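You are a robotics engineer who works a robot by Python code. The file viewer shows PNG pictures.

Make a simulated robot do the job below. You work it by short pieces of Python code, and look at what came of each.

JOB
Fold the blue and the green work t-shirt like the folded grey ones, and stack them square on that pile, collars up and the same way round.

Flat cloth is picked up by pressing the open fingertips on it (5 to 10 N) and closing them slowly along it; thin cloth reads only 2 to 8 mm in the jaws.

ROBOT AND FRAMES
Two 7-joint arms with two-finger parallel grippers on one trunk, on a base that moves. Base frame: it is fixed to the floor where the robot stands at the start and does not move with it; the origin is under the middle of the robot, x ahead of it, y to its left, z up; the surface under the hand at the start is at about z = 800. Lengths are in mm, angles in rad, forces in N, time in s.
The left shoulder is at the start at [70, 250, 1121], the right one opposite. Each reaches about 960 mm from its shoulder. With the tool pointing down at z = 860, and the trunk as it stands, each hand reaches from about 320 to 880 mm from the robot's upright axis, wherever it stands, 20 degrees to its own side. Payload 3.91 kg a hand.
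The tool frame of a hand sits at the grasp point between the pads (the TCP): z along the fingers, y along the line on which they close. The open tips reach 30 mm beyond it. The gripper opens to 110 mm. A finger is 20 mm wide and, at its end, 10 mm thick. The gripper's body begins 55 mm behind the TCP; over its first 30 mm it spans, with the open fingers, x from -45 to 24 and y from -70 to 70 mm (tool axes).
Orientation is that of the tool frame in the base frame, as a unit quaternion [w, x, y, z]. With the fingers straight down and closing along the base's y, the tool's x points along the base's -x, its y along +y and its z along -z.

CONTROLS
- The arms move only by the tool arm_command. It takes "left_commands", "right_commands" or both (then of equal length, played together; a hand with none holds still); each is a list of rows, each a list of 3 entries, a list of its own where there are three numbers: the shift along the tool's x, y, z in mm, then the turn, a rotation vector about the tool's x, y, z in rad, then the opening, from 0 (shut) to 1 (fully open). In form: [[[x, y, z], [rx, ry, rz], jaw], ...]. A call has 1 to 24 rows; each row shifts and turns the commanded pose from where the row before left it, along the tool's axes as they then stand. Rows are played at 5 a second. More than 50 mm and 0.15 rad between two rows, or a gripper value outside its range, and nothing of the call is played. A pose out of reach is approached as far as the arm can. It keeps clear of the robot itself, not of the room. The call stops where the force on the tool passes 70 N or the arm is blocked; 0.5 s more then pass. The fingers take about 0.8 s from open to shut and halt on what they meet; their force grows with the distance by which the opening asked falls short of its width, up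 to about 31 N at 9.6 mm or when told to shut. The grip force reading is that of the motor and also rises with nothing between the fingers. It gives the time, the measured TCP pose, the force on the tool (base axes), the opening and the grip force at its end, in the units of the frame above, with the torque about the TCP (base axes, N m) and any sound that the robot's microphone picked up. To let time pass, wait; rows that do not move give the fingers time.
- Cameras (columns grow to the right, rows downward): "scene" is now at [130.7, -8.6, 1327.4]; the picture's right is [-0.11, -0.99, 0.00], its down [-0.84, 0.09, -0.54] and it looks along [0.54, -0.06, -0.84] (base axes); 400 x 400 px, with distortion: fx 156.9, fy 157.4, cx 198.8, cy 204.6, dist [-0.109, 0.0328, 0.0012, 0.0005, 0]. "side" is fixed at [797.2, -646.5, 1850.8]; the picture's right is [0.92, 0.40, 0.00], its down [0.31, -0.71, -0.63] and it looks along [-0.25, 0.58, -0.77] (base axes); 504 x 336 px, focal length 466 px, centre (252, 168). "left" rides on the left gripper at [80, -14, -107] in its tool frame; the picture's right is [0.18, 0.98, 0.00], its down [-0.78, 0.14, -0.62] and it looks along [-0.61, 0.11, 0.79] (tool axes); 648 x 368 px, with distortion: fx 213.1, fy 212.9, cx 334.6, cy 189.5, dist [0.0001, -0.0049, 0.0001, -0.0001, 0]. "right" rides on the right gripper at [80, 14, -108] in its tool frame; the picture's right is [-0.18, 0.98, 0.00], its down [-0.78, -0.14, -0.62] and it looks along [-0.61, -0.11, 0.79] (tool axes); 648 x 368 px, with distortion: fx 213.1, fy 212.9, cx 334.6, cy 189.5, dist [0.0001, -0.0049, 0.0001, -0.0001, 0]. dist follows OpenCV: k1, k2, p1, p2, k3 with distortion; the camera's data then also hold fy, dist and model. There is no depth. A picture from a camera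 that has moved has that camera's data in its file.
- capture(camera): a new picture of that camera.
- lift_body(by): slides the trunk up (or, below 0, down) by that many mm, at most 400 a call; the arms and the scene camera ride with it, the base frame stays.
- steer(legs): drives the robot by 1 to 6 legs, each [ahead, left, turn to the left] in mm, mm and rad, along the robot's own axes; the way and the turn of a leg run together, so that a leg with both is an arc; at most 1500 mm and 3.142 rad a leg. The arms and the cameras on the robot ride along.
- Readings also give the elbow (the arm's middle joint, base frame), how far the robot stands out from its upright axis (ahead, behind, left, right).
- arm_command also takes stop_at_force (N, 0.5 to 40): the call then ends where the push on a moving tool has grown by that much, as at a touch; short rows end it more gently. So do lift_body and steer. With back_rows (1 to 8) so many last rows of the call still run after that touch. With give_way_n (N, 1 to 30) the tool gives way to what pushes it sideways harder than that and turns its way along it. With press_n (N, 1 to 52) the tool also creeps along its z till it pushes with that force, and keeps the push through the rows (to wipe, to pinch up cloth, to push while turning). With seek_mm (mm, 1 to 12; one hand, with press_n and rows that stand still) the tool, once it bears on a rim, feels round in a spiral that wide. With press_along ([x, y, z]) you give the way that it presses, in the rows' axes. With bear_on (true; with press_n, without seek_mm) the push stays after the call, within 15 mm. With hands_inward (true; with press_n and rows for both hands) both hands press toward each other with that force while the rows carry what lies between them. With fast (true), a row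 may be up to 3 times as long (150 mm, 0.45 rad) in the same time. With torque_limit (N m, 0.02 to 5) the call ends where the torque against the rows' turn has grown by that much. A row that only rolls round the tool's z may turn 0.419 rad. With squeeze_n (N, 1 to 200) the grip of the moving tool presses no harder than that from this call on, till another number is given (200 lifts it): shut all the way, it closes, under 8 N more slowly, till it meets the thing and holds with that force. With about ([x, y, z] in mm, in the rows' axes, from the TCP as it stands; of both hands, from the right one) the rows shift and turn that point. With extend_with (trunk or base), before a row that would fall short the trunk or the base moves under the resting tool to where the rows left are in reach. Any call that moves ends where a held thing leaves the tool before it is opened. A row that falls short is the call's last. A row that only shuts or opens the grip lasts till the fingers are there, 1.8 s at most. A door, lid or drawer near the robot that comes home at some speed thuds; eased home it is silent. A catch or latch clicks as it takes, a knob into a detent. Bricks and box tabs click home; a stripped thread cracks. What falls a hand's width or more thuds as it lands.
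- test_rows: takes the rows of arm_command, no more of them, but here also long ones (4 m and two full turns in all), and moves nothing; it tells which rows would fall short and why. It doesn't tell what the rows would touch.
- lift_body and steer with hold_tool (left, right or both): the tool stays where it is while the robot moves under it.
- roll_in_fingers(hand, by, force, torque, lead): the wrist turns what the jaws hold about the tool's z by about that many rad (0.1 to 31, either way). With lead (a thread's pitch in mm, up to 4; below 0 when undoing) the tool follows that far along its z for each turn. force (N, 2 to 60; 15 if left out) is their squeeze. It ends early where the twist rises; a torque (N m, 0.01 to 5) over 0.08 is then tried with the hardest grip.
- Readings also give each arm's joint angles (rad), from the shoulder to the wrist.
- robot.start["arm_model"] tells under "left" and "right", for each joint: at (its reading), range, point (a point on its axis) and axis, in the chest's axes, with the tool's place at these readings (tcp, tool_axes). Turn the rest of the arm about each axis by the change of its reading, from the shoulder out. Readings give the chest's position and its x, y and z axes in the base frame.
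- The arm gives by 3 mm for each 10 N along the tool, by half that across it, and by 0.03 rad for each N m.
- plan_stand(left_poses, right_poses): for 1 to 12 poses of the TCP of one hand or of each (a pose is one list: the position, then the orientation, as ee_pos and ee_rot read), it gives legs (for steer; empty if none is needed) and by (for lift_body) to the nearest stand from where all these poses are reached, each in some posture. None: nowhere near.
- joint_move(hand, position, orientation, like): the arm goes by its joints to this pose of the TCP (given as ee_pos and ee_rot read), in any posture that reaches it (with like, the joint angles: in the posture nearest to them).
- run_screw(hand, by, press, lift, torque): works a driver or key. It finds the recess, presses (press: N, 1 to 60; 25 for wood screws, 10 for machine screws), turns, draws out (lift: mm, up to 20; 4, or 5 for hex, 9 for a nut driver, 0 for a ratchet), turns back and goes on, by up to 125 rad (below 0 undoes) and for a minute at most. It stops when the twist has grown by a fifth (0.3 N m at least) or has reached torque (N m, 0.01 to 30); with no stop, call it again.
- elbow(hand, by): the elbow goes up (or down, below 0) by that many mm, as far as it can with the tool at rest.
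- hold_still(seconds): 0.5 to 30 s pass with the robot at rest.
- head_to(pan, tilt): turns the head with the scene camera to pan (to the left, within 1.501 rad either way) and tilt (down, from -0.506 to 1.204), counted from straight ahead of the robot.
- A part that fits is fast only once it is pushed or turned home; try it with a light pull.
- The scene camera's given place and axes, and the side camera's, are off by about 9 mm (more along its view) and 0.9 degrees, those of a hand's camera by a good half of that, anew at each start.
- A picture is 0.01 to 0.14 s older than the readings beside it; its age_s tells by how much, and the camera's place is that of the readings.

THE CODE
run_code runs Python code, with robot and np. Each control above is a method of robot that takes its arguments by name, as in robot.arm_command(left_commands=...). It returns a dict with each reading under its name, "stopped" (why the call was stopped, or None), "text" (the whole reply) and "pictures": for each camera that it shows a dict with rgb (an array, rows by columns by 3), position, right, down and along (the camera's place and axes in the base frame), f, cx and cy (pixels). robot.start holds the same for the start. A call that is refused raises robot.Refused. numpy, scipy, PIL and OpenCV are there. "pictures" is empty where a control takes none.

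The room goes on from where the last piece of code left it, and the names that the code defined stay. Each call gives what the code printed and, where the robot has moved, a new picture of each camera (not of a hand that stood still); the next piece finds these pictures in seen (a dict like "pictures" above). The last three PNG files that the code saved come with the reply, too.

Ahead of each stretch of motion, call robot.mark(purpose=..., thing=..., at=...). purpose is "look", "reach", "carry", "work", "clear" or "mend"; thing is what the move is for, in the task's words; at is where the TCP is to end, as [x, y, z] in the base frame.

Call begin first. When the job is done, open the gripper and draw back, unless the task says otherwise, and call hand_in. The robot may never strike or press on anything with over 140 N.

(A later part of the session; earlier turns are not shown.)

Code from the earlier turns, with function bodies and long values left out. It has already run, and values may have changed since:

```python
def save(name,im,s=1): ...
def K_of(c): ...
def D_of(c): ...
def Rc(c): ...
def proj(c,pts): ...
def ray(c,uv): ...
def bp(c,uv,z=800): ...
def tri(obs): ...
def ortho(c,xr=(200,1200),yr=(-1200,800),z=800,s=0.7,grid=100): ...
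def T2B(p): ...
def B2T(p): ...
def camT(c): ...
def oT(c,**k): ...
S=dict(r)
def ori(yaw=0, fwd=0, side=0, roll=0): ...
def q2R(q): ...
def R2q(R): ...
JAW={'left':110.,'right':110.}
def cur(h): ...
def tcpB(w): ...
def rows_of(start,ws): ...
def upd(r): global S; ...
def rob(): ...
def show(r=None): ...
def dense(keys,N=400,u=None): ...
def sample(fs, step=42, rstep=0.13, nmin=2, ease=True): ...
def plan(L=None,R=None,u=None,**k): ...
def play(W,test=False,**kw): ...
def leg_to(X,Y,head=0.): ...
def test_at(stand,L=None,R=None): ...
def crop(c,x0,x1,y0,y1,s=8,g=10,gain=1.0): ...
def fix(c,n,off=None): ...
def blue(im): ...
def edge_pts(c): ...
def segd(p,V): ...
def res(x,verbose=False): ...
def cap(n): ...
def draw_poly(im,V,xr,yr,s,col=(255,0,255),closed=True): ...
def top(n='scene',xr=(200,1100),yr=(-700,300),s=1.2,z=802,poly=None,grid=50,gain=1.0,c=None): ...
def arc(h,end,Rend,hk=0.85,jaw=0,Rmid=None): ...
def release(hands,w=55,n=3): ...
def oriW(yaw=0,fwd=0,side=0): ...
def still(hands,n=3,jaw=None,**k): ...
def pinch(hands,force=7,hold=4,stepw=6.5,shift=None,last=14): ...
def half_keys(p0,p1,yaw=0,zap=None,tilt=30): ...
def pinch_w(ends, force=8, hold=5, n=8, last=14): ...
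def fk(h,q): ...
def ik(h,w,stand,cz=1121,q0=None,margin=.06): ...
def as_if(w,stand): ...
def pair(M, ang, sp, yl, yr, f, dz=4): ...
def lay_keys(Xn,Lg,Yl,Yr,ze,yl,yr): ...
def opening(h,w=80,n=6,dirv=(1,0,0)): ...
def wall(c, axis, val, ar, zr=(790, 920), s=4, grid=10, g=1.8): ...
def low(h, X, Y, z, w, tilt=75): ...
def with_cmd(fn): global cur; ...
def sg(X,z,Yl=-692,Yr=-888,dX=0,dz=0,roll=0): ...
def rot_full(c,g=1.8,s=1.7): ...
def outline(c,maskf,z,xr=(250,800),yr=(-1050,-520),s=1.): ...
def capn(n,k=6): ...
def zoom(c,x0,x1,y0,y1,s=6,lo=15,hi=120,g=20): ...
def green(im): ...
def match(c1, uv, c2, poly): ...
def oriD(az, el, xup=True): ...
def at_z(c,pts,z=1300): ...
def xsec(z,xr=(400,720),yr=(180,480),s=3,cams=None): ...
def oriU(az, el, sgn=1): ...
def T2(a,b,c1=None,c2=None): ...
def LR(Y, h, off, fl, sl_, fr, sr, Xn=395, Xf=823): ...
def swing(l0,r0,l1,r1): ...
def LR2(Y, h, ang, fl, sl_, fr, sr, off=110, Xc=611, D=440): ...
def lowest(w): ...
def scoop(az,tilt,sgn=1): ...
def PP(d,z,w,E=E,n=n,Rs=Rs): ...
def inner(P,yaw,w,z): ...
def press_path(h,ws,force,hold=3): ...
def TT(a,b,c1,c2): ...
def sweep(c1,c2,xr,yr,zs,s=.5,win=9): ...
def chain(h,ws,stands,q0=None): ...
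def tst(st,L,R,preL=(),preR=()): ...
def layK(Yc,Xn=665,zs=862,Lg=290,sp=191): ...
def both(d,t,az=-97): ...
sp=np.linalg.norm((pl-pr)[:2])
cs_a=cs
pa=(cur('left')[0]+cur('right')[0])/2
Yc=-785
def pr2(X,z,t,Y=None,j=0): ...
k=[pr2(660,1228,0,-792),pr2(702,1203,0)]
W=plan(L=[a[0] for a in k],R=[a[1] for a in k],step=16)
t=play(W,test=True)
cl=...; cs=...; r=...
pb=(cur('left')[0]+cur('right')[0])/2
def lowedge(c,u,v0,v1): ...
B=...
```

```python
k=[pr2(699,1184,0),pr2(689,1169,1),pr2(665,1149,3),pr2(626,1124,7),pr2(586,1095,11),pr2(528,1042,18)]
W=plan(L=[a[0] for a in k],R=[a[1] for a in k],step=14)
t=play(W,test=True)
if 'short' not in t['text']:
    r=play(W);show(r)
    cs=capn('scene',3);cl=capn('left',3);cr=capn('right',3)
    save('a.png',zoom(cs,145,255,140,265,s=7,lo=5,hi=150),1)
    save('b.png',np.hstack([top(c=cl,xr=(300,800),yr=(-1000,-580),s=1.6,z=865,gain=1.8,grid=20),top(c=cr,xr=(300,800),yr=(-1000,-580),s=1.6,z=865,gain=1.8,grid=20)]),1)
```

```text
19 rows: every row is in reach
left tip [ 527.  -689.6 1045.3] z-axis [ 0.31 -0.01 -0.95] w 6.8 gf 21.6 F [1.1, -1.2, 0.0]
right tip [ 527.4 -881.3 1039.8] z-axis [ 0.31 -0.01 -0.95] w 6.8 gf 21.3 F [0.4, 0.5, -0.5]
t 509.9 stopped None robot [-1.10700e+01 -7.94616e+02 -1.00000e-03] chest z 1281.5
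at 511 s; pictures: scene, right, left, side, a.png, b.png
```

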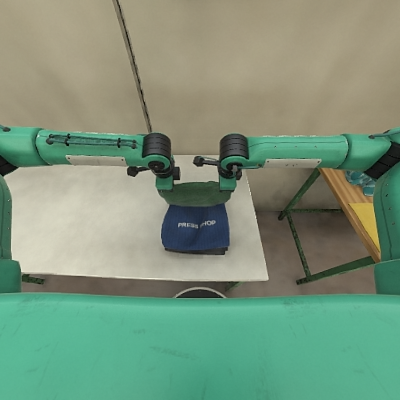

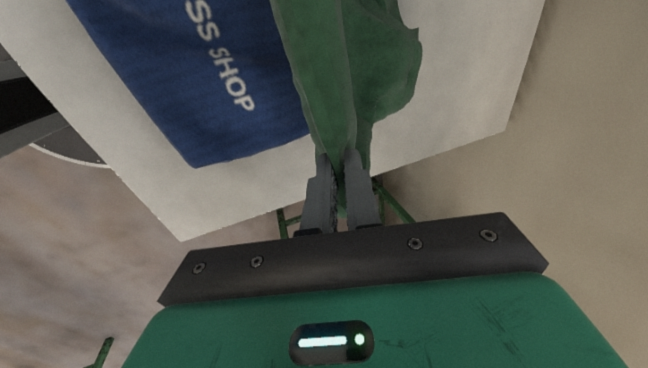

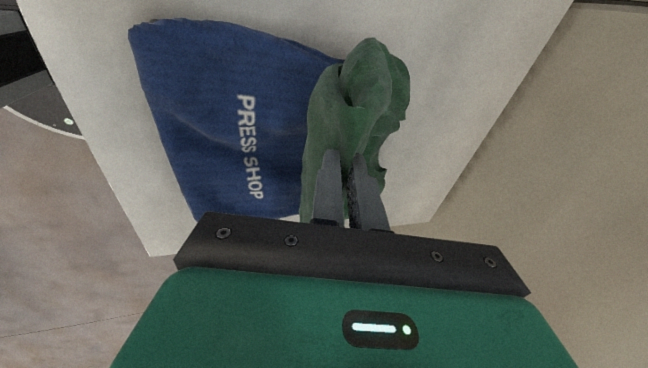

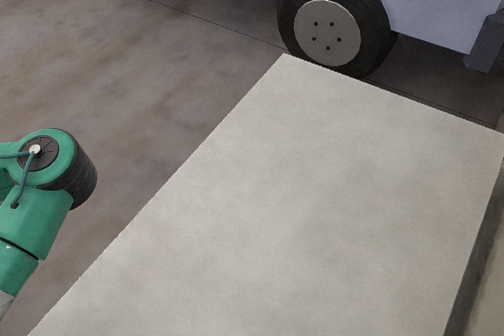

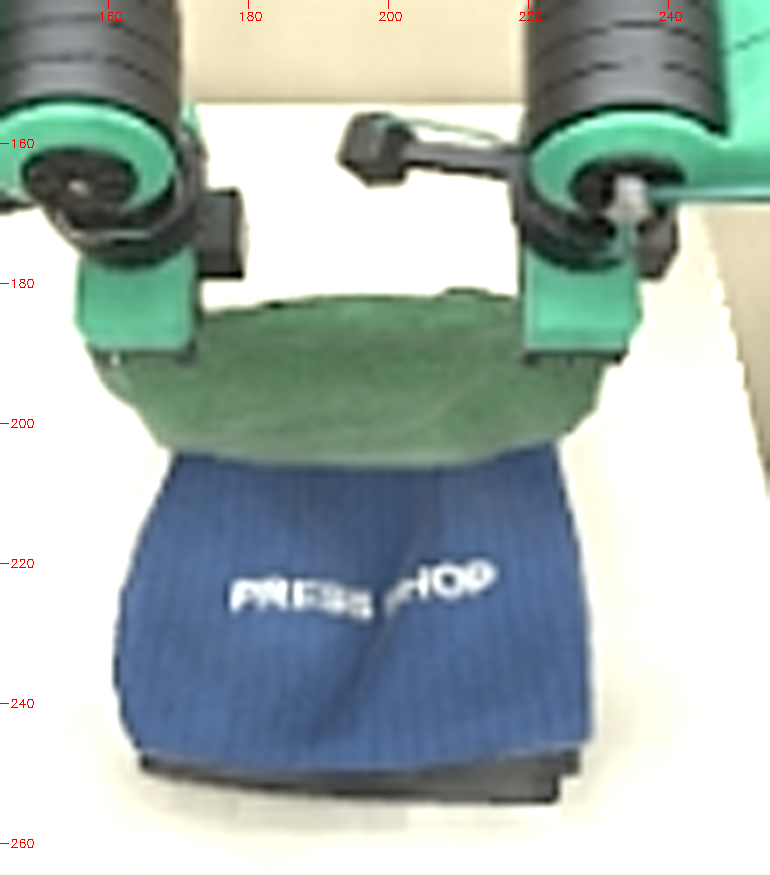

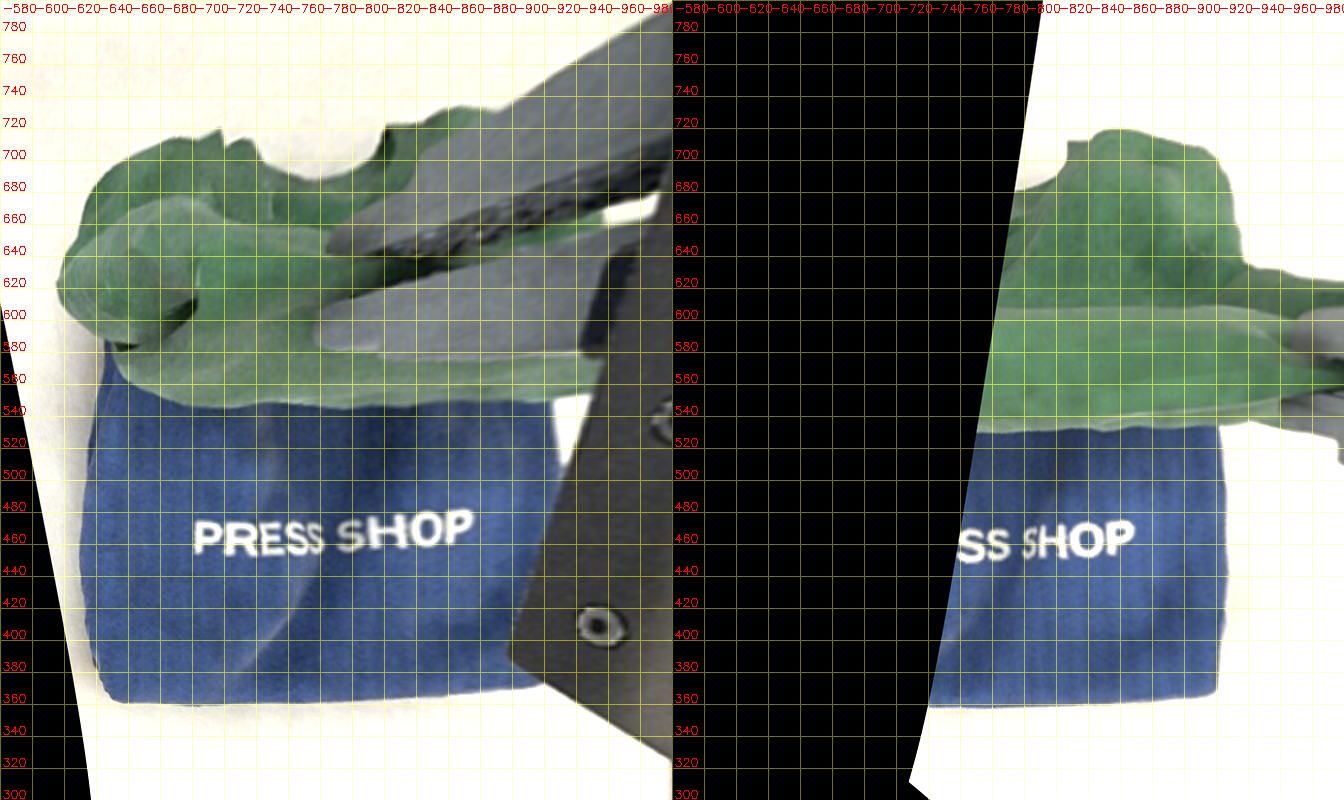

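```python
save('a.png',np.hstack([zoom(cl,290,430,25,215,s=5,lo=10,hi=120),zoom(cr,310,450,0,190,s=5,lo=10,hi=120)]),1)
print('P left',TT((240,96),(177.7,227.3),cl,cs),'P right',TT((257,200),(252,110),cl,cr))
print('right collar tip',TT((386,171),(418,28),cl,cr))
print('near right corner',TT((193,168),(229,245),cr,cs))
```

```text
P left (array([ 454., -702.,  854.]), [5.9, 5.9]) P right (array([ 471., -866.,  880.]), [0.1, 0.1])
right collar tip (array([ 720., -827.,  862.]), [4.5, 4.5])
near right corner (array([ 364., -920.,  859.]), [1.3, 1.3])
at 511 s; pictures: a.png
```

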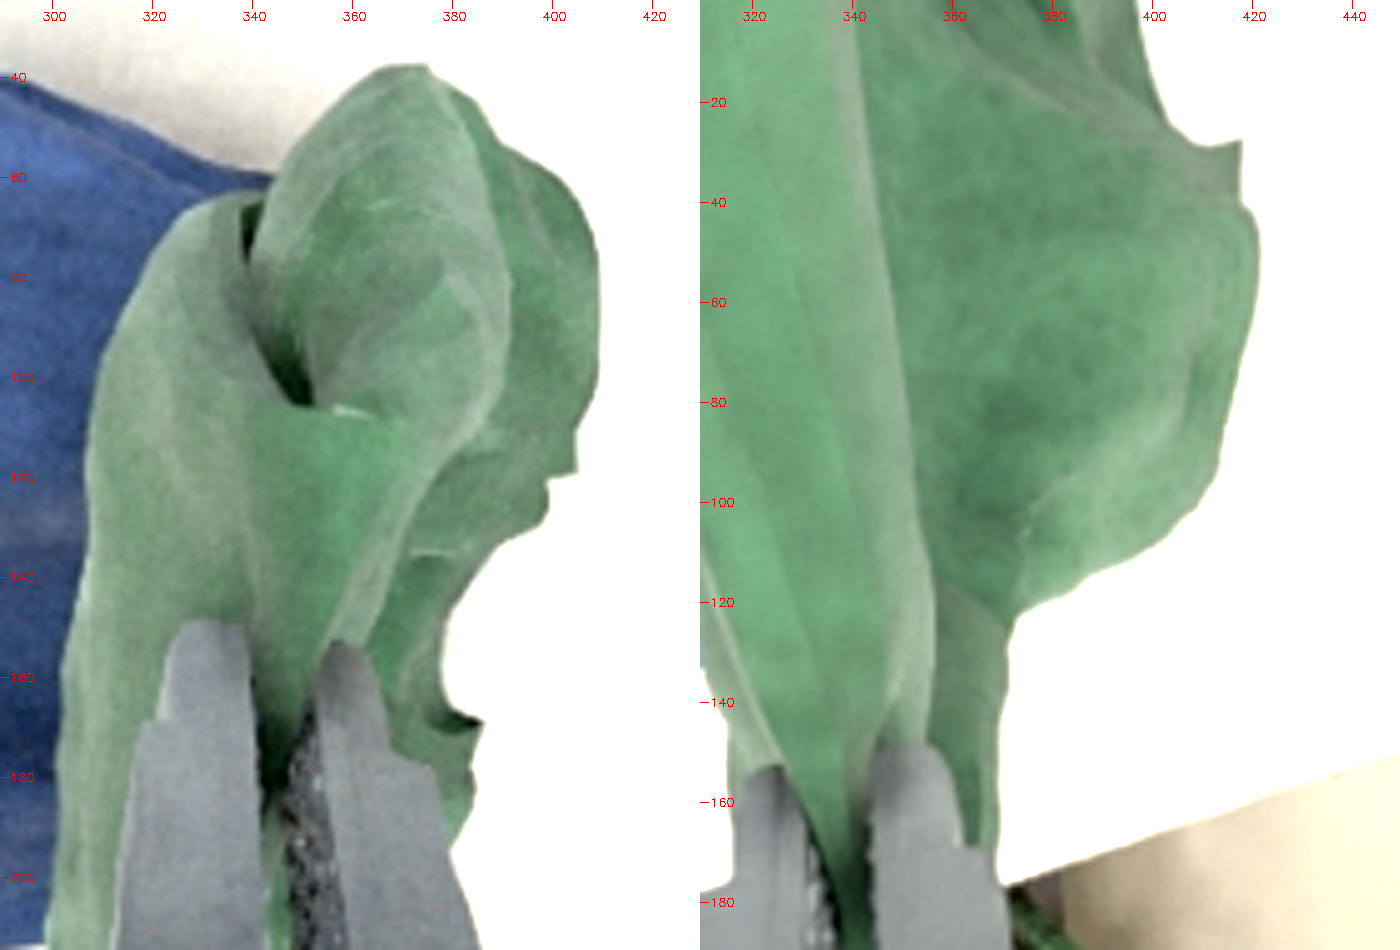

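```python
k=[pr2(482,1022,26),pr2(441,975,33)]
W=plan(L=[a[0] for a in k],R=[a[1] for a in k],step=14)
t=play(W,test=True)
if 'short' not in t['text']:
    r=play(W);show(r)
    cs=capn('scene',3);cl=capn('left',3);cr=capn('right',3)
    save('a.png',zoom(cs,145,255,160,275,s=7,lo=5,hi=150),1)
    save('b.png',np.hstack([top(c=cl,xr=(300,800),yr=(-1000,-580),s=1.6,z=872,gain=1.8,grid=20),top(c=cr,xr=(300,800),yr=(-1000,-580),s=1.6,z=872,gain=1.8,grid=20)]),1)
    print(S['left_joint angles'],S['right_joint angles'])
```

```text
10 rows: every row is in reach
left tip [ 441.2 -689.3  976.9] z-axis [ 0.54 -0.   -0.84] w 6.6 gf 21.3 F [1.1, -1.2, 0.1]
right tip [ 441.1 -880.1  972.2] z-axis [ 0.55  0.01 -0.84] w 6.6 gf 21.1 F [0.6, 0.3, -0.5]
t 513.0 stopped None robot [-1.10700e+01 -7.94616e+02 -1.00000e-03] chest z 1280.3
[1.548, 0.579, -1.974, 2.4, 0.691, -1.508, 0.393] [1.452, 0.531, -1.887, 2.363, -2.468, 1.571, 0.36]
at 514 s; pictures: scene, right, left, side, a.png, b.png
```

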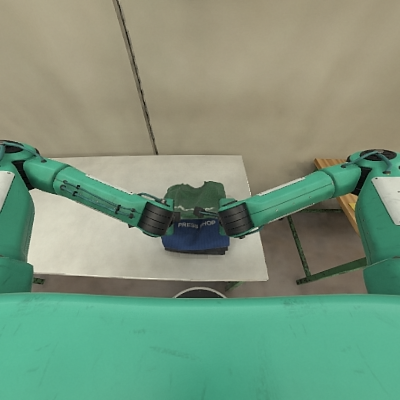

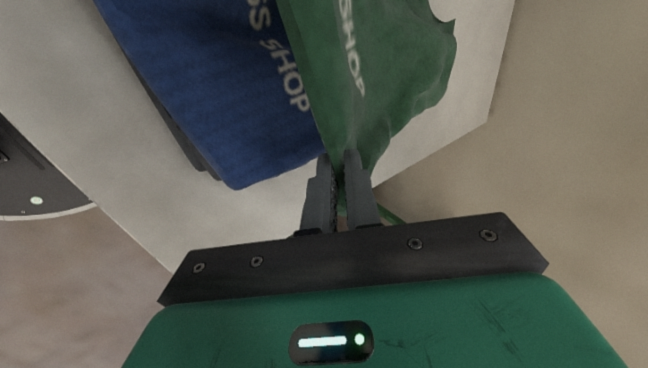

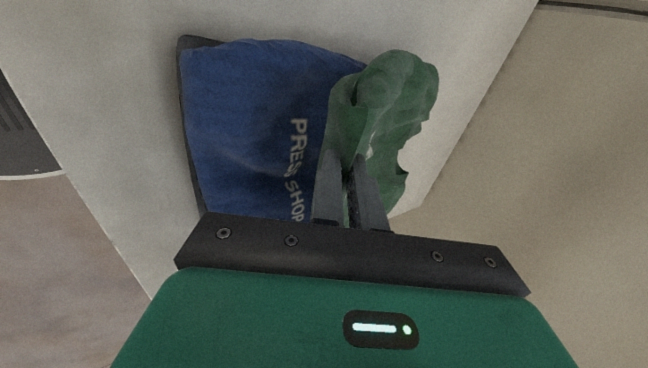

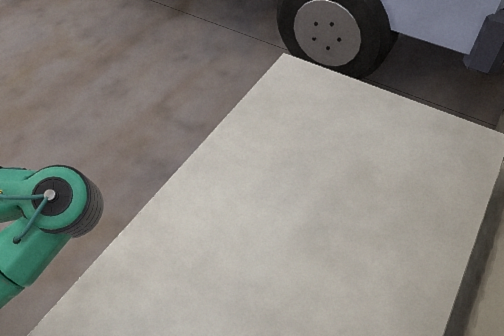

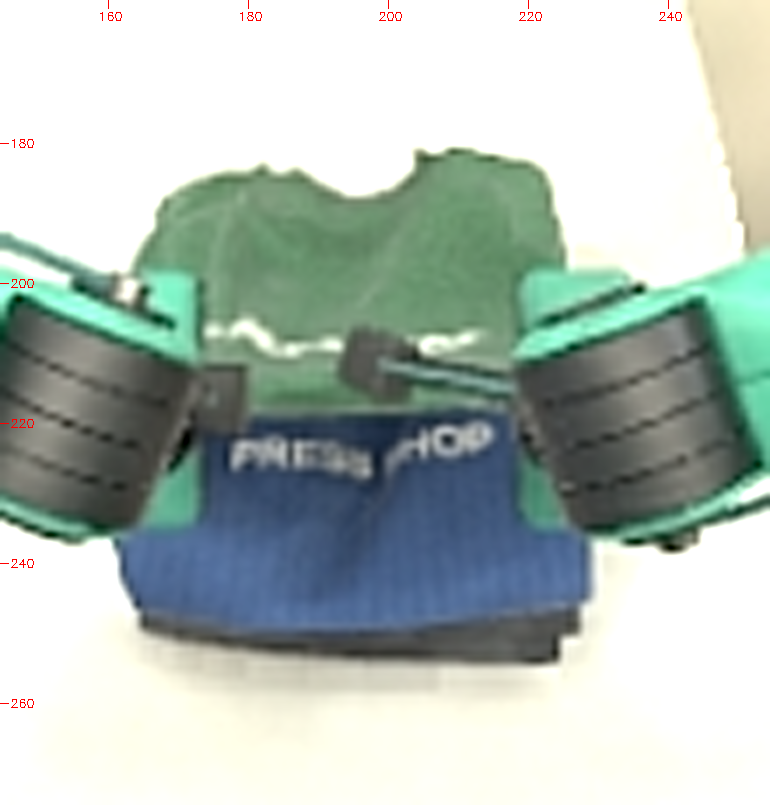

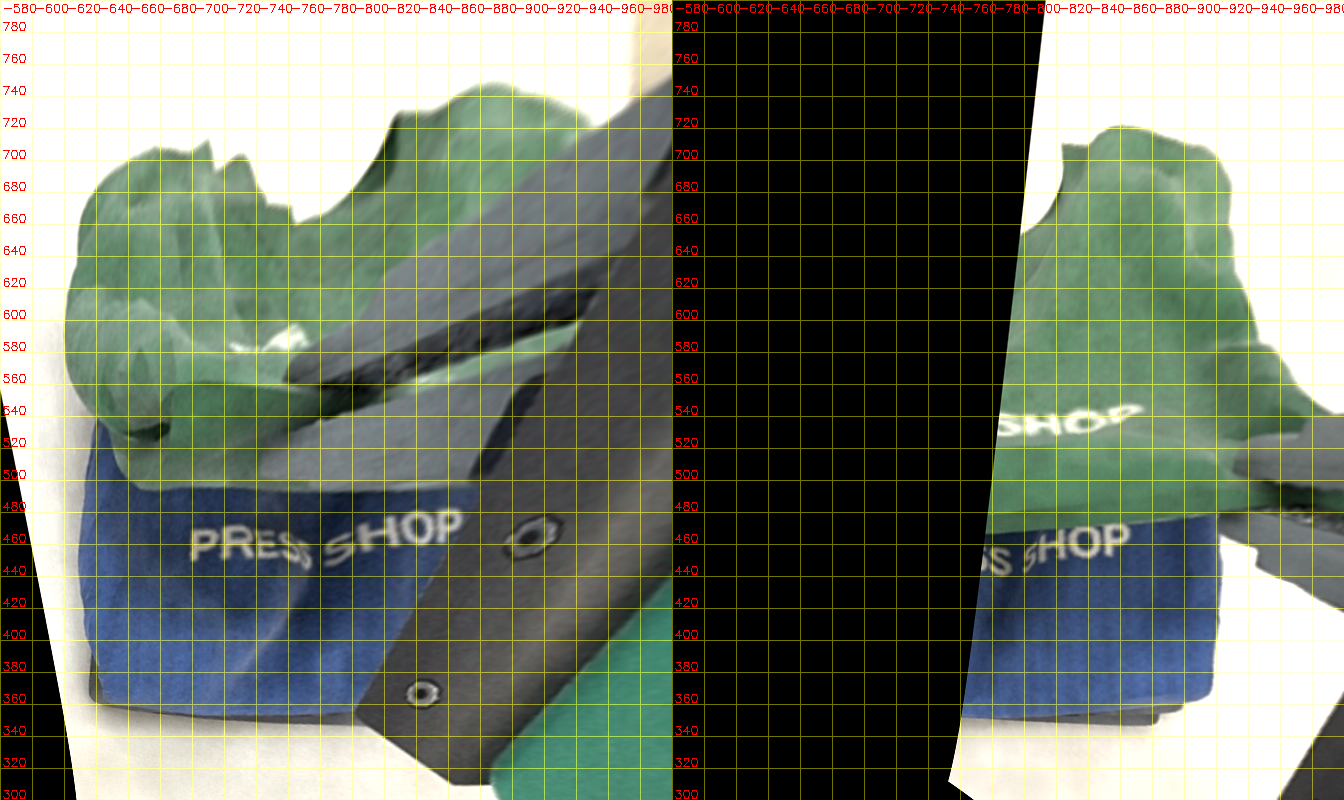

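```python
save('a.png',np.hstack([zoom(cl,320,460,35,215,s=5,lo=10,hi=120),zoom(cr,330,470,0,180,s=5,lo=10,hi=120)]),1)
print('right tip L-R',TT((409,172),(456,19),cl,cr),'R-S',TT((456,19),(204,181),cr,cs),'L-S',TT((409,172),(204,181),cl,cs))
print('left tip L-S',TT((430,120),(182,183),cl,cs))
save('b.png',top(c=cs,xr=(300,800),yr=(-1000,-580),s=1.6,z=885,gain=1.8,grid=20),1)
```

```text
right tip L-R (array([ 721., -824.,  873.]), [4.7, 4.7]) R-S (array([ 711., -822.,  874.]), [1.8, 1.8]) L-S (array([ 709., -818.,  881.]), [3.8, 3.8])
left tip L-S (array([ 685., -705.,  890.]), [1.8, 1.8])
at 514 s; pictures: a.png, b.png
```

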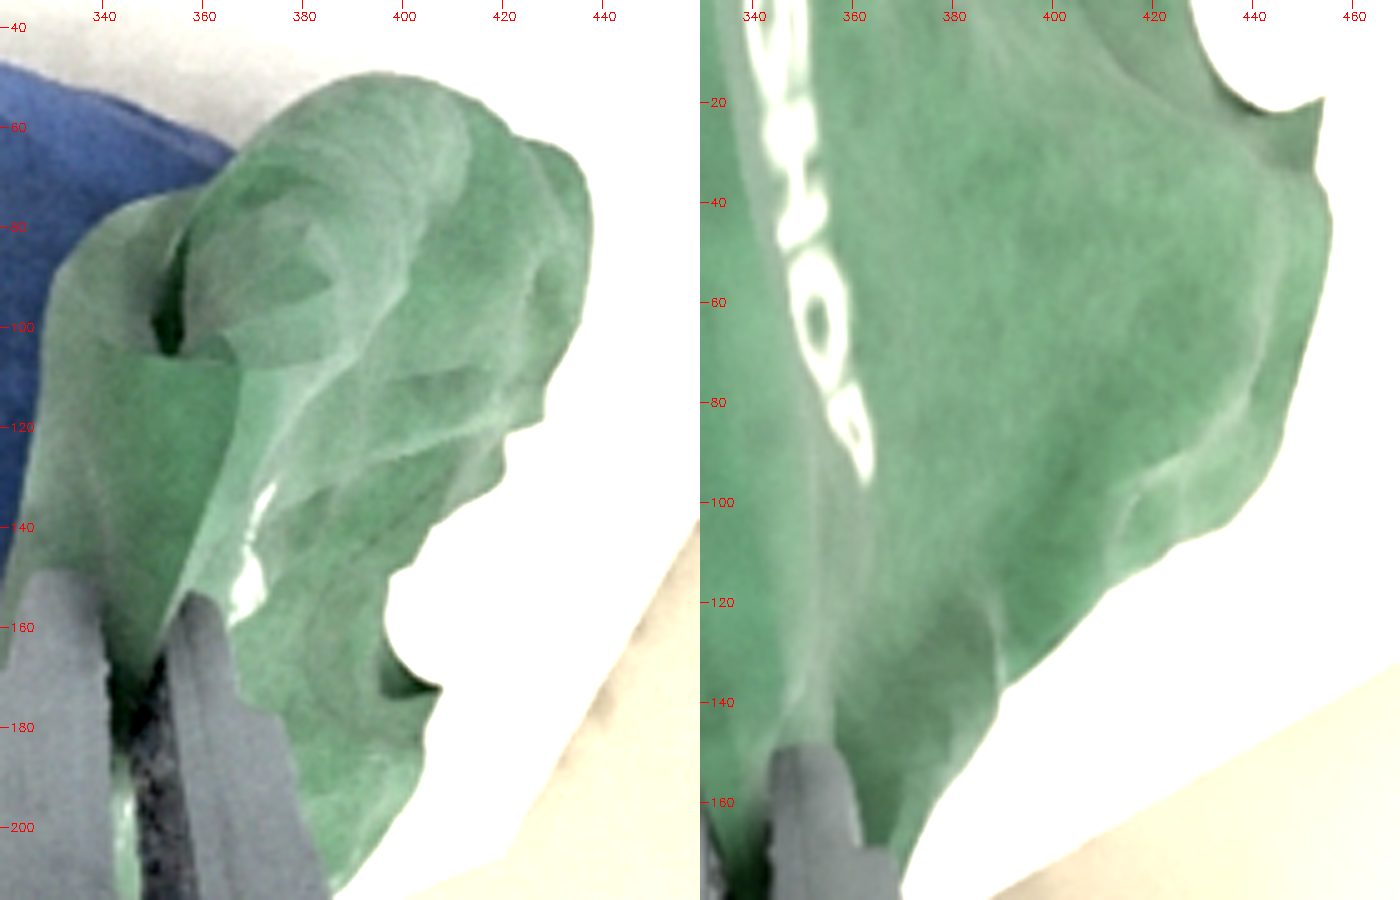

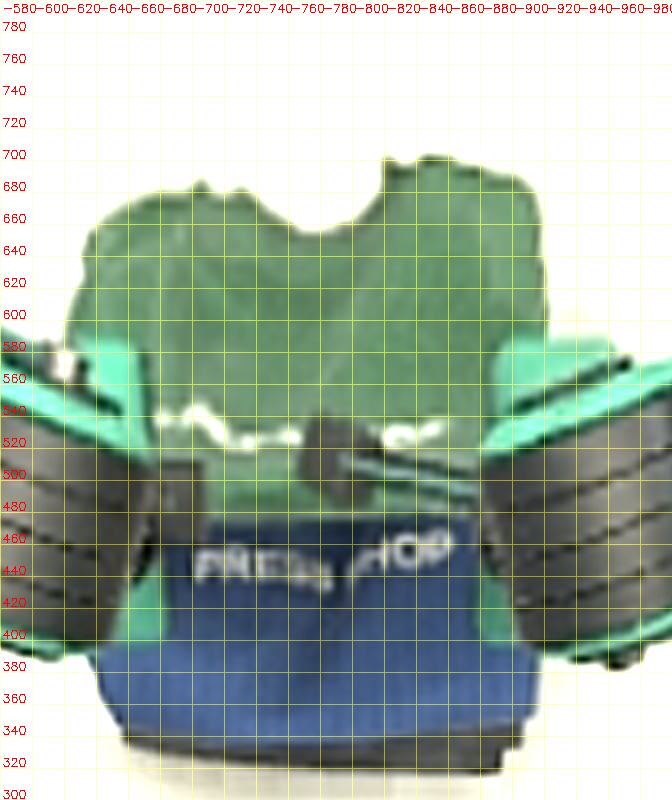

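```python
k=[pr2(408,966,31,-786),pr2(394,925,35,-787),pr2(387,893,40,-787)]
W=plan(L=[a[0] for a in k],R=[a[1] for a in k],step=12)
t=play(W,test=True)
zt=scoop(0,40)[:,2];yt=scoop(0,40)[:,1]
e=k[-1]
rel=[[(np.array(w[0])+12*yt,w[1],30),(np.array(w[0])+12*yt-32*zt,scoop(0,36),32),(np.array(w[0])+[-14,0,75],scoop(0,20),45)] for w in e]
W2=plan(L=[a[0] for a in k]+rel[0],R=[a[1] for a in k]+rel[1],step=12)
t=play(W2,test=True)
print(lowest(e[1]))
```

```text
11 rows: every row is in reach
19 rows: every row is in reach
911
at 514 s; pictures: scene, side
```

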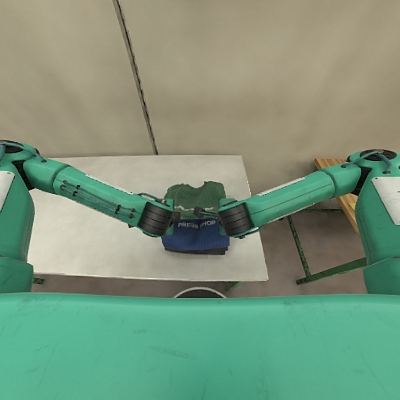

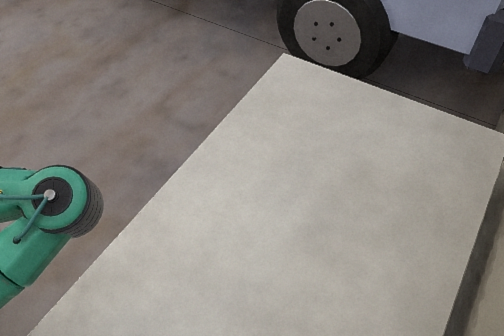

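```python
k=[pr2(408,966,31,-786),pr2(394,925,35,-787),pr2(389,903,39,-787)]
W=plan(L=[a[0] for a in k],R=[a[1] for a in k],step=11)
r=play(W);show(r)
cs=capn('scene',3);cl=capn('left',3);cr=capn('right',3)
save('a.png',np.vstack([zoom(cl,160,560,0,240,s=2.5,lo=10,hi=120),zoom(cr,160,560,0,240,s=2.5,lo=10,hi=120)]),1)
save('b.png',np.hstack([top(c=cl,xr=(300,800),yr=(-1000,-580),s=1.6,z=880,gain=1.8,grid=20),top(c=cs,xr=(300,800),yr=(-1000,-580),s=1.6,z=880,gain=1.8,grid=20)]),1)
```

```text
left tip [ 389.6 -691.   905.5] z-axis [ 0.63 -0.   -0.77] w 6.6 gf 21.0 F [1.5, -1.0, 0.9]
right tip [ 389.7 -883.1  900.1] z-axis [ 0.63 -0.   -0.78] w 6.6 gf 21.0 F [0.2, 0.2, -0.4]
t 516.9 stopped None robot [-1.10700e+01 -7.94616e+02 -1.00000e-03] chest z 1280.2
at 518 s; pictures: scene, right, left, side, a.png, b.png
```

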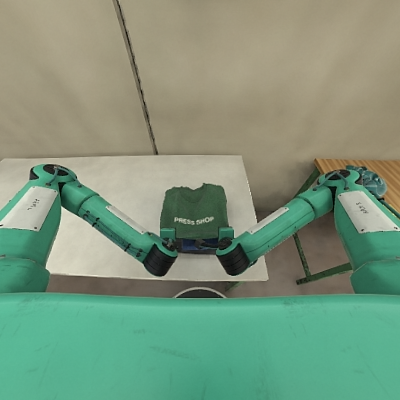

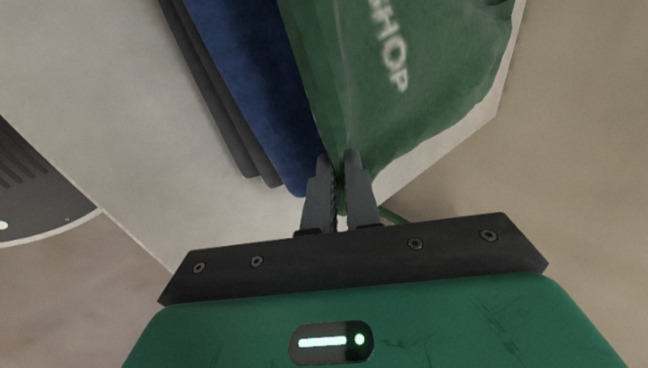

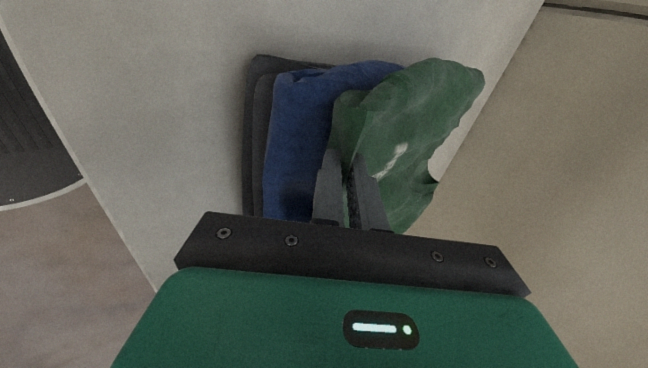

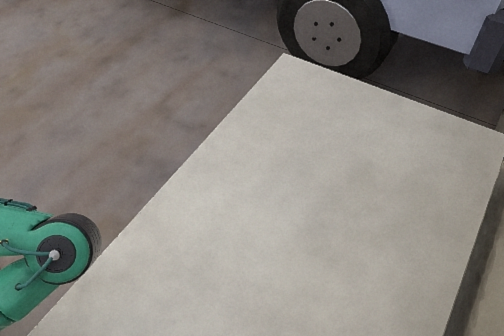

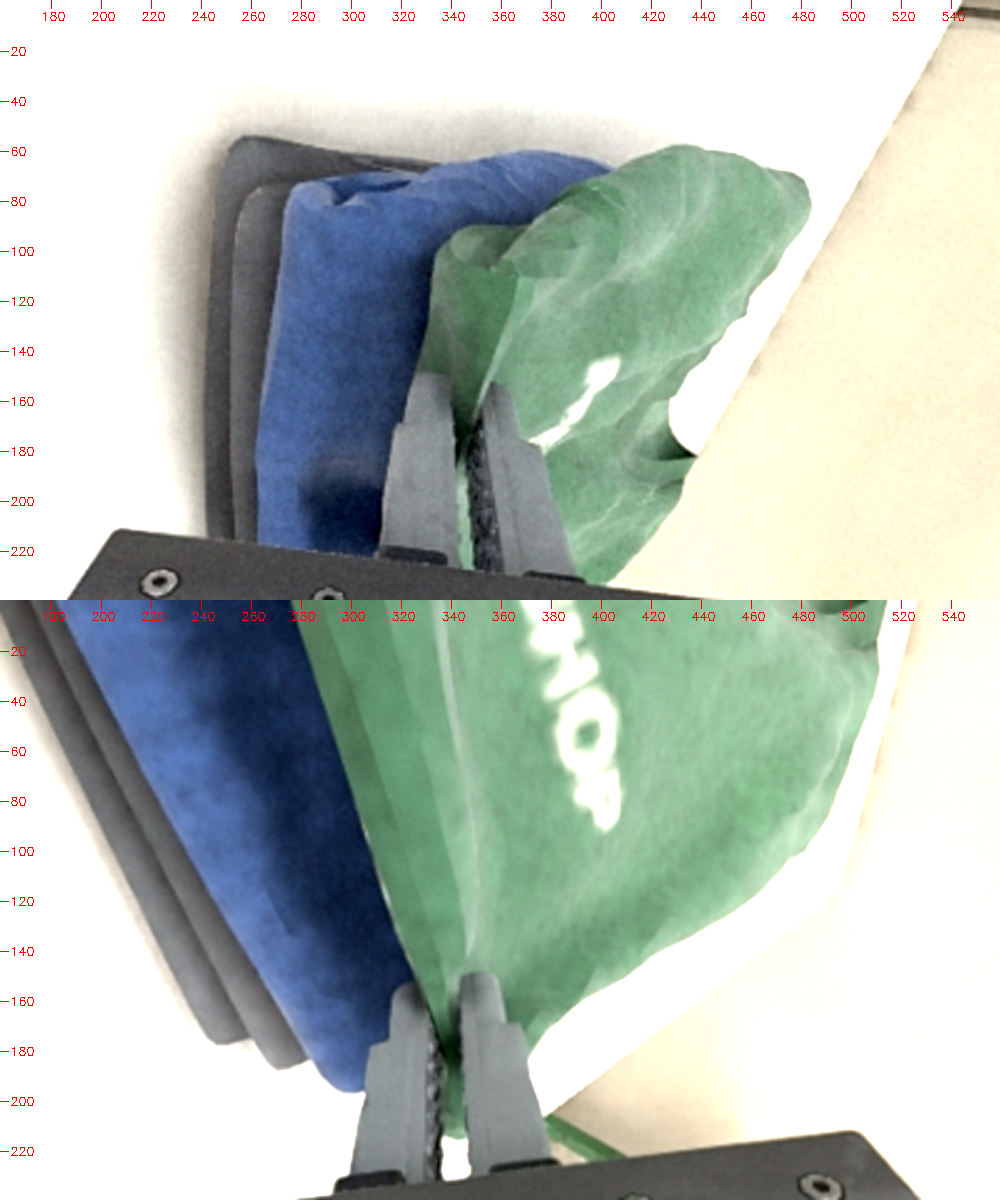

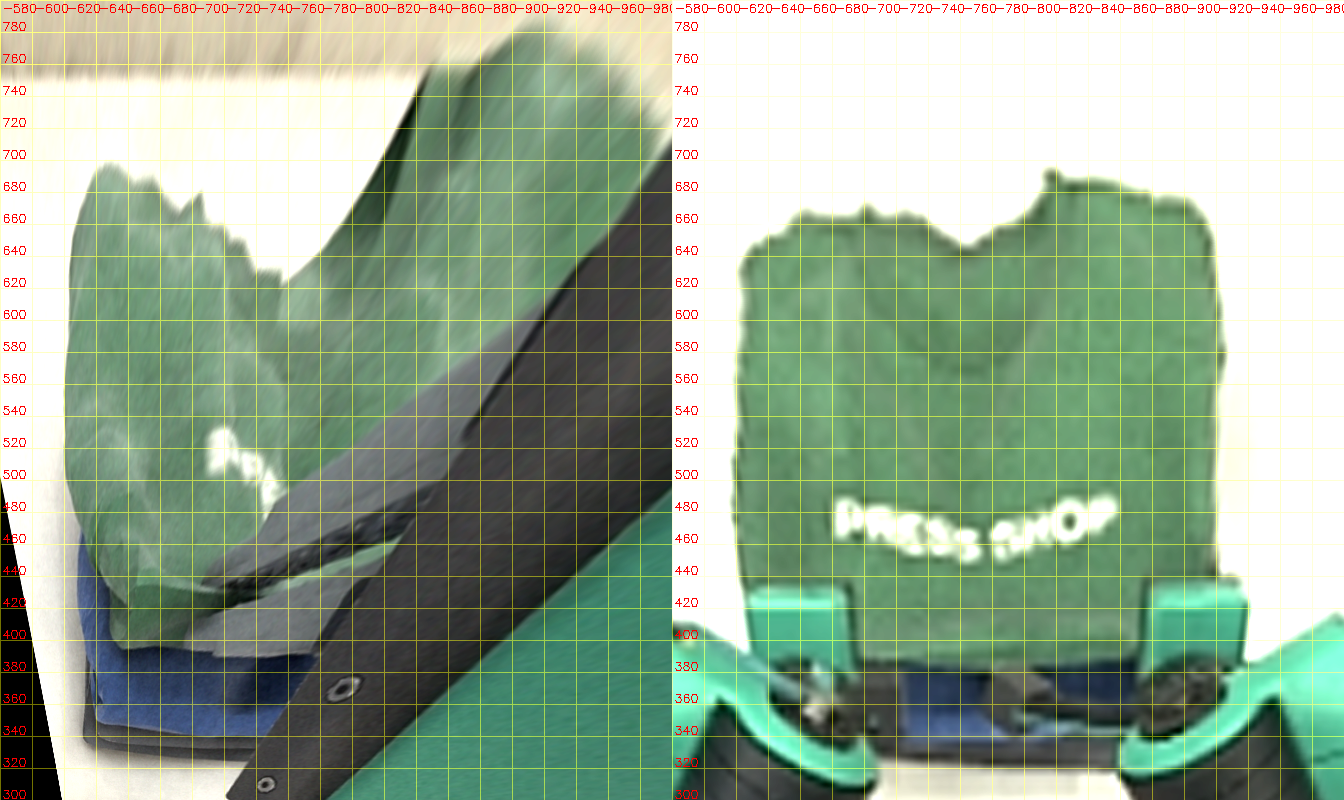

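```python
T_=44
e=pr2(383,889,T_,-787)
zt=scoop(0,T_)[:,2];yt=scoop(0,T_)[:,1]
rel=[[(np.array(w[0])+10*yt,w[1],26),(np.array(w[0])+10*yt-20*zt+[-4,0,-4],w[1],28),(np.array(w[0])+10*yt-40*zt+[-6,0,-4],scoop(0,T_-3),30),(np.array(w[0])+[-30,0,70],scoop(0,25),40)] for w in e]
Wa=plan(L=[e[0]],R=[e[1]],step=9)
t=play(plan(L=[e[0]]+rel[0],R=[e[1]]+rel[1],step=12),test=True)
print([ (np.round(w[0]),lowest(w)) for w in rel[1]])
```

```text
11 rows: left hand would fall short: row 9, 10 (row 9: joint 4 at its end (1 is at the shoulder); short by 12.0 mm and 0.07 rad; the last pose is in reach with the trunk moved by 50.0 mm; with extend_with the robot looks for a place from which the rows are in reach)
[(array([ 390., -882.,  893.]), 906), (array([ 372., -882.,  904.]), 916), (array([ 356., -882.,  918.]), 936), (array([ 353., -882.,  956.]), 1004)]
at 522 s; pictures: scene, side
```

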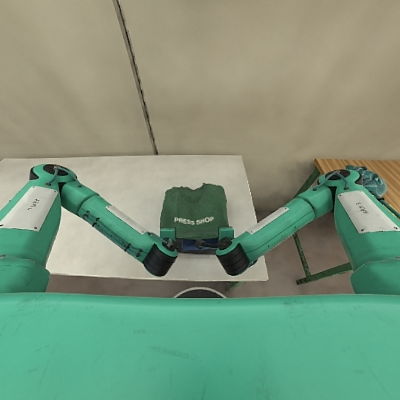

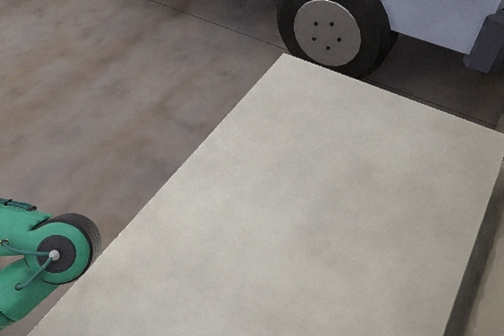

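```python
t=play(plan(L=[e[0]]+rel[0][:3],R=[e[1]]+rel[1][:3],step=10),test=True)
if 'short' not in t['text']:
    r=play(Wa);show(r)
    robot.mark(purpose='clear',thing='green t-shirt',at=tcpB(rel[1][2]))
    W={h:[(np.array(e[i][0])+5*yt,e[i][1],16),rel[i][0],rel[i][0]] for i,h in enumerate(('left','right'))}
    fL=dense([rel[0][0]]+rel[0][1:3]);fR=dense([rel[1][0]]+rel[1][1:3])
    W2=plan(L=fL,R=fR,step=9)
    W={h:list(W[h])+list(W2[h]) for h in W}
    r=play(W);show(r)
    cs=capn('scene',3);cl=capn('left',3);cr=capn('right',3)
    save('a.png',np.vstack([zoom(cl,160,560,0,240,s=2.5,lo=10,hi=120),zoom(cr,160,560,0,240,s=2.5,lo=10,hi=120)]),1)
    save('b.png',np.hstack([top(c=cl,xr=(300,800),yr=(-1000,-580),s=1.6,z=880,gain=1.8,grid=20),top(c=cs,xr=(300,800),yr=(-1000,-580),s=1.6,z=880,gain=1.8,grid=20)]),1)
```

```text
9 rows: every row is in reach
left tip [ 382.8 -692.2  891.2] z-axis [ 0.69  0.   -0.72] w 6.6 gf 21.2 F [1.2, -0.7, 0.4]
right tip [ 382.6 -882.3  886.6] z-axis [ 0.69  0.   -0.72] w 6.6 gf 20.7 F [0.2, -0.1, -0.1]
t 527.4 stopped None robot [-1.09710e+01 -7.94605e+02 -1.00000e-03] chest z 1279.8
left tip [ 356.4 -690.9  923.2] z-axis [ 0.66 -0.   -0.75] w 28.6 gf 0.0 F [1.2, -0.3, 0.3]
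right tip [ 356.6 -882.5  918.3] z-axis [ 0.65 -0.   -0.76] w 28.7 gf 0.0 F [0.0, -0.4, -0.2]
t 529.6 stopped None robot [-1.10700e+01 -7.94616e+02 -1.00000e-03] chest z 1281.1
at 530 s; pictures: scene, right, left, side, a.png, b.png
```

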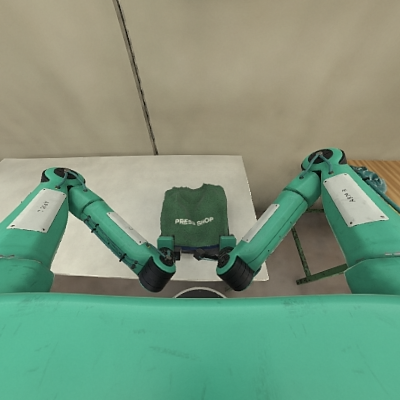

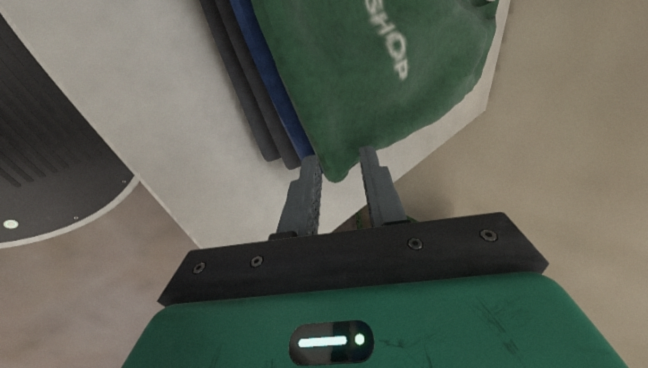

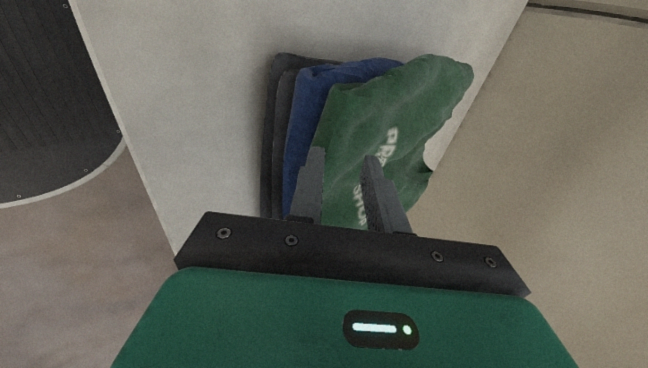

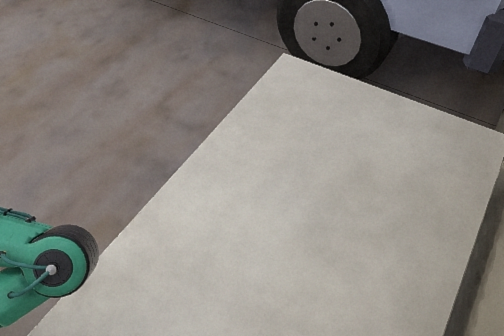

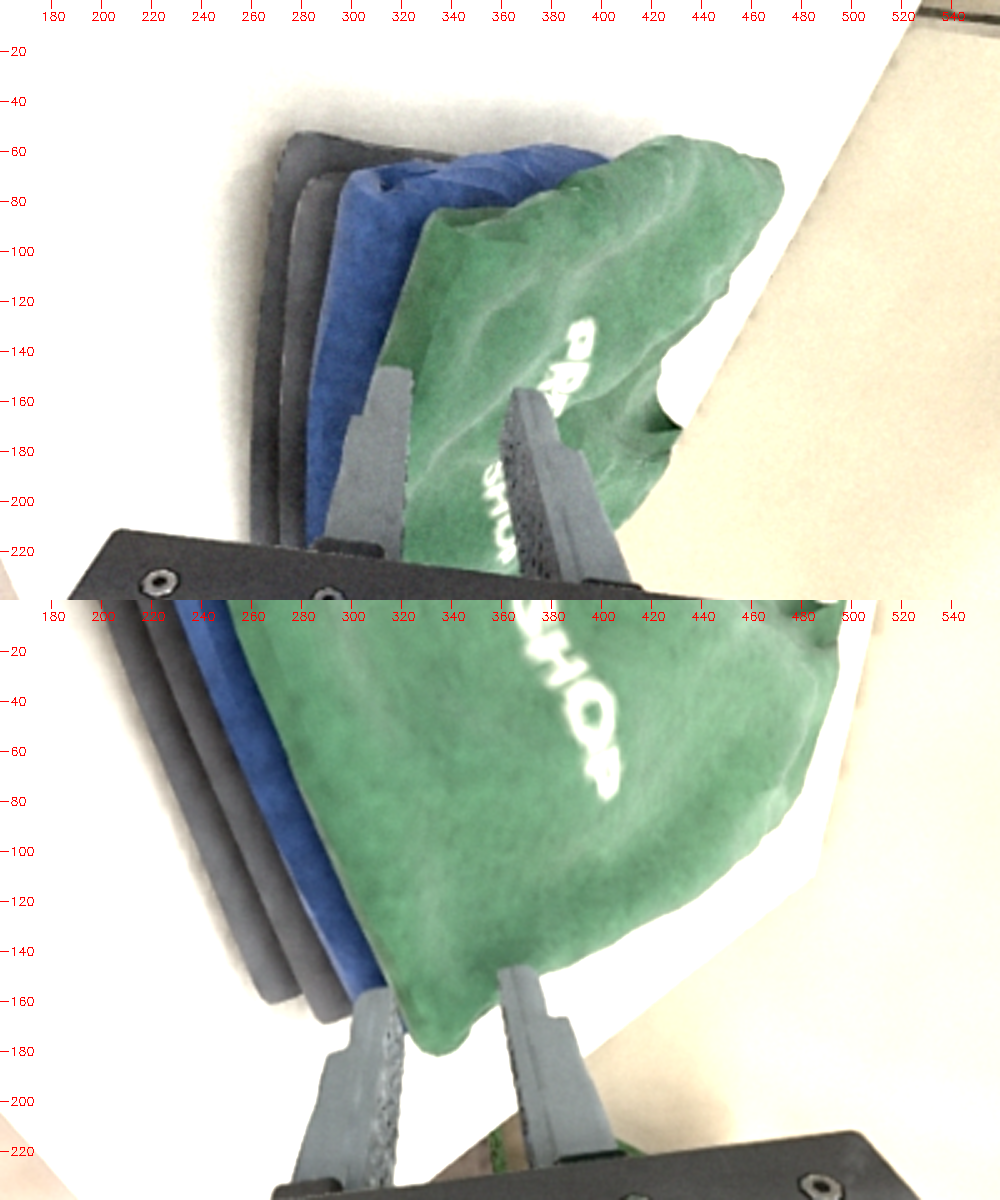

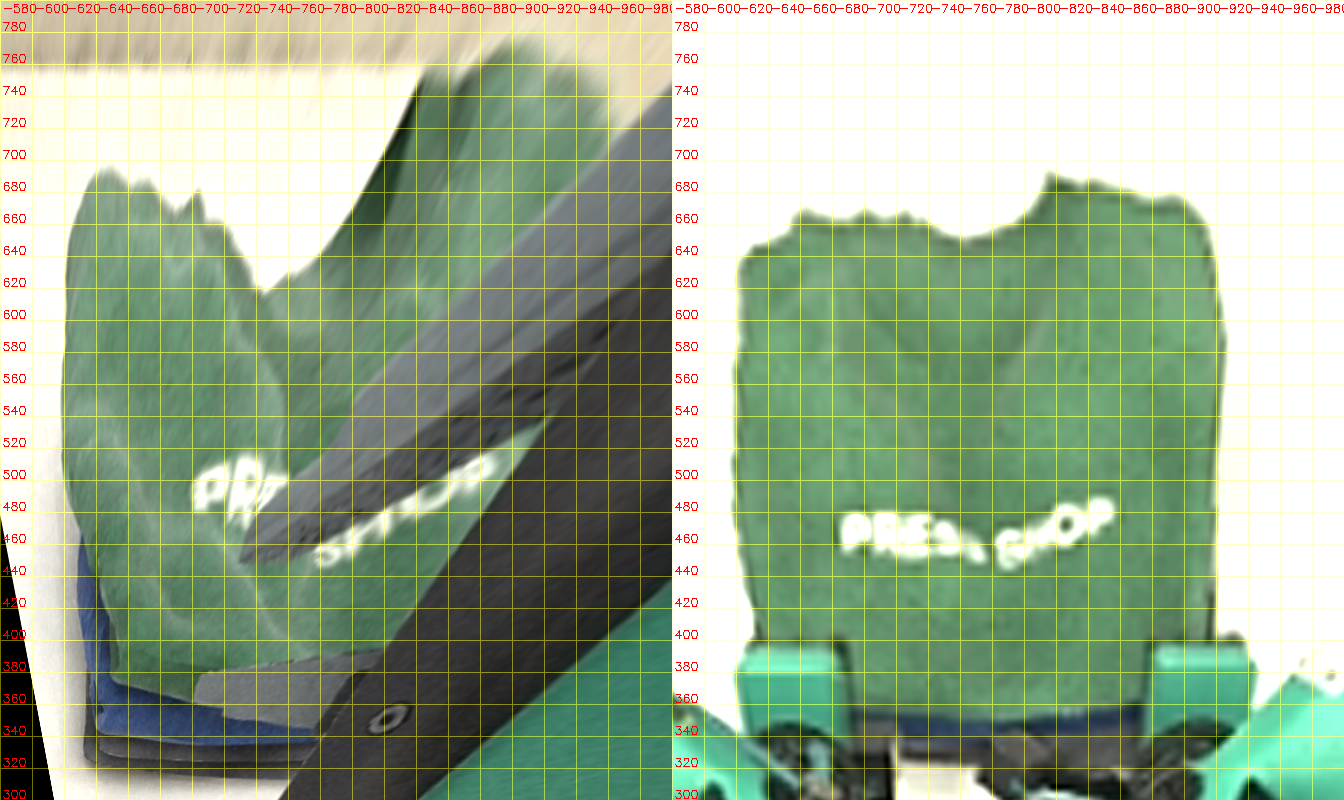

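```python
print(cur('left')[0],cur('right')[0],JAW,rob(),S['chest position'])
print(S['left_joint angles'],S['right_joint angles'])
cs=capn('scene',4)
print(outline(cs,green,885,xr=(400,760),yr=(-945,-600)))
save('a.png',zoom(cs,145,250,170,265,s=9,lo=5,hi=140),1)
```

```text
[ 356.40266348 -690.87931236  923.23378484] [ 356.58297823 -882.53928644  918.31501755] {'left': 30.0, 'right': 30.0} [-1.10699541e+01 -7.94616075e+02 -1.00000000e-03] [-97.0, -789.4, 1281.1]
[1.309, 0.433, -2.175, 2.501, 0.267, -1.817, 0.634] [1.421, 0.281, -2.26, 2.459, -2.758, 1.778, 0.798]
{'centre': array([ 541., -772.]), 'centroid': array([ 530., -773.], dtype=float32), 'size': array([301., 280.]), 'ang': 90.0, 'fill': 0.894}
at 530 s; pictures: a.png
```

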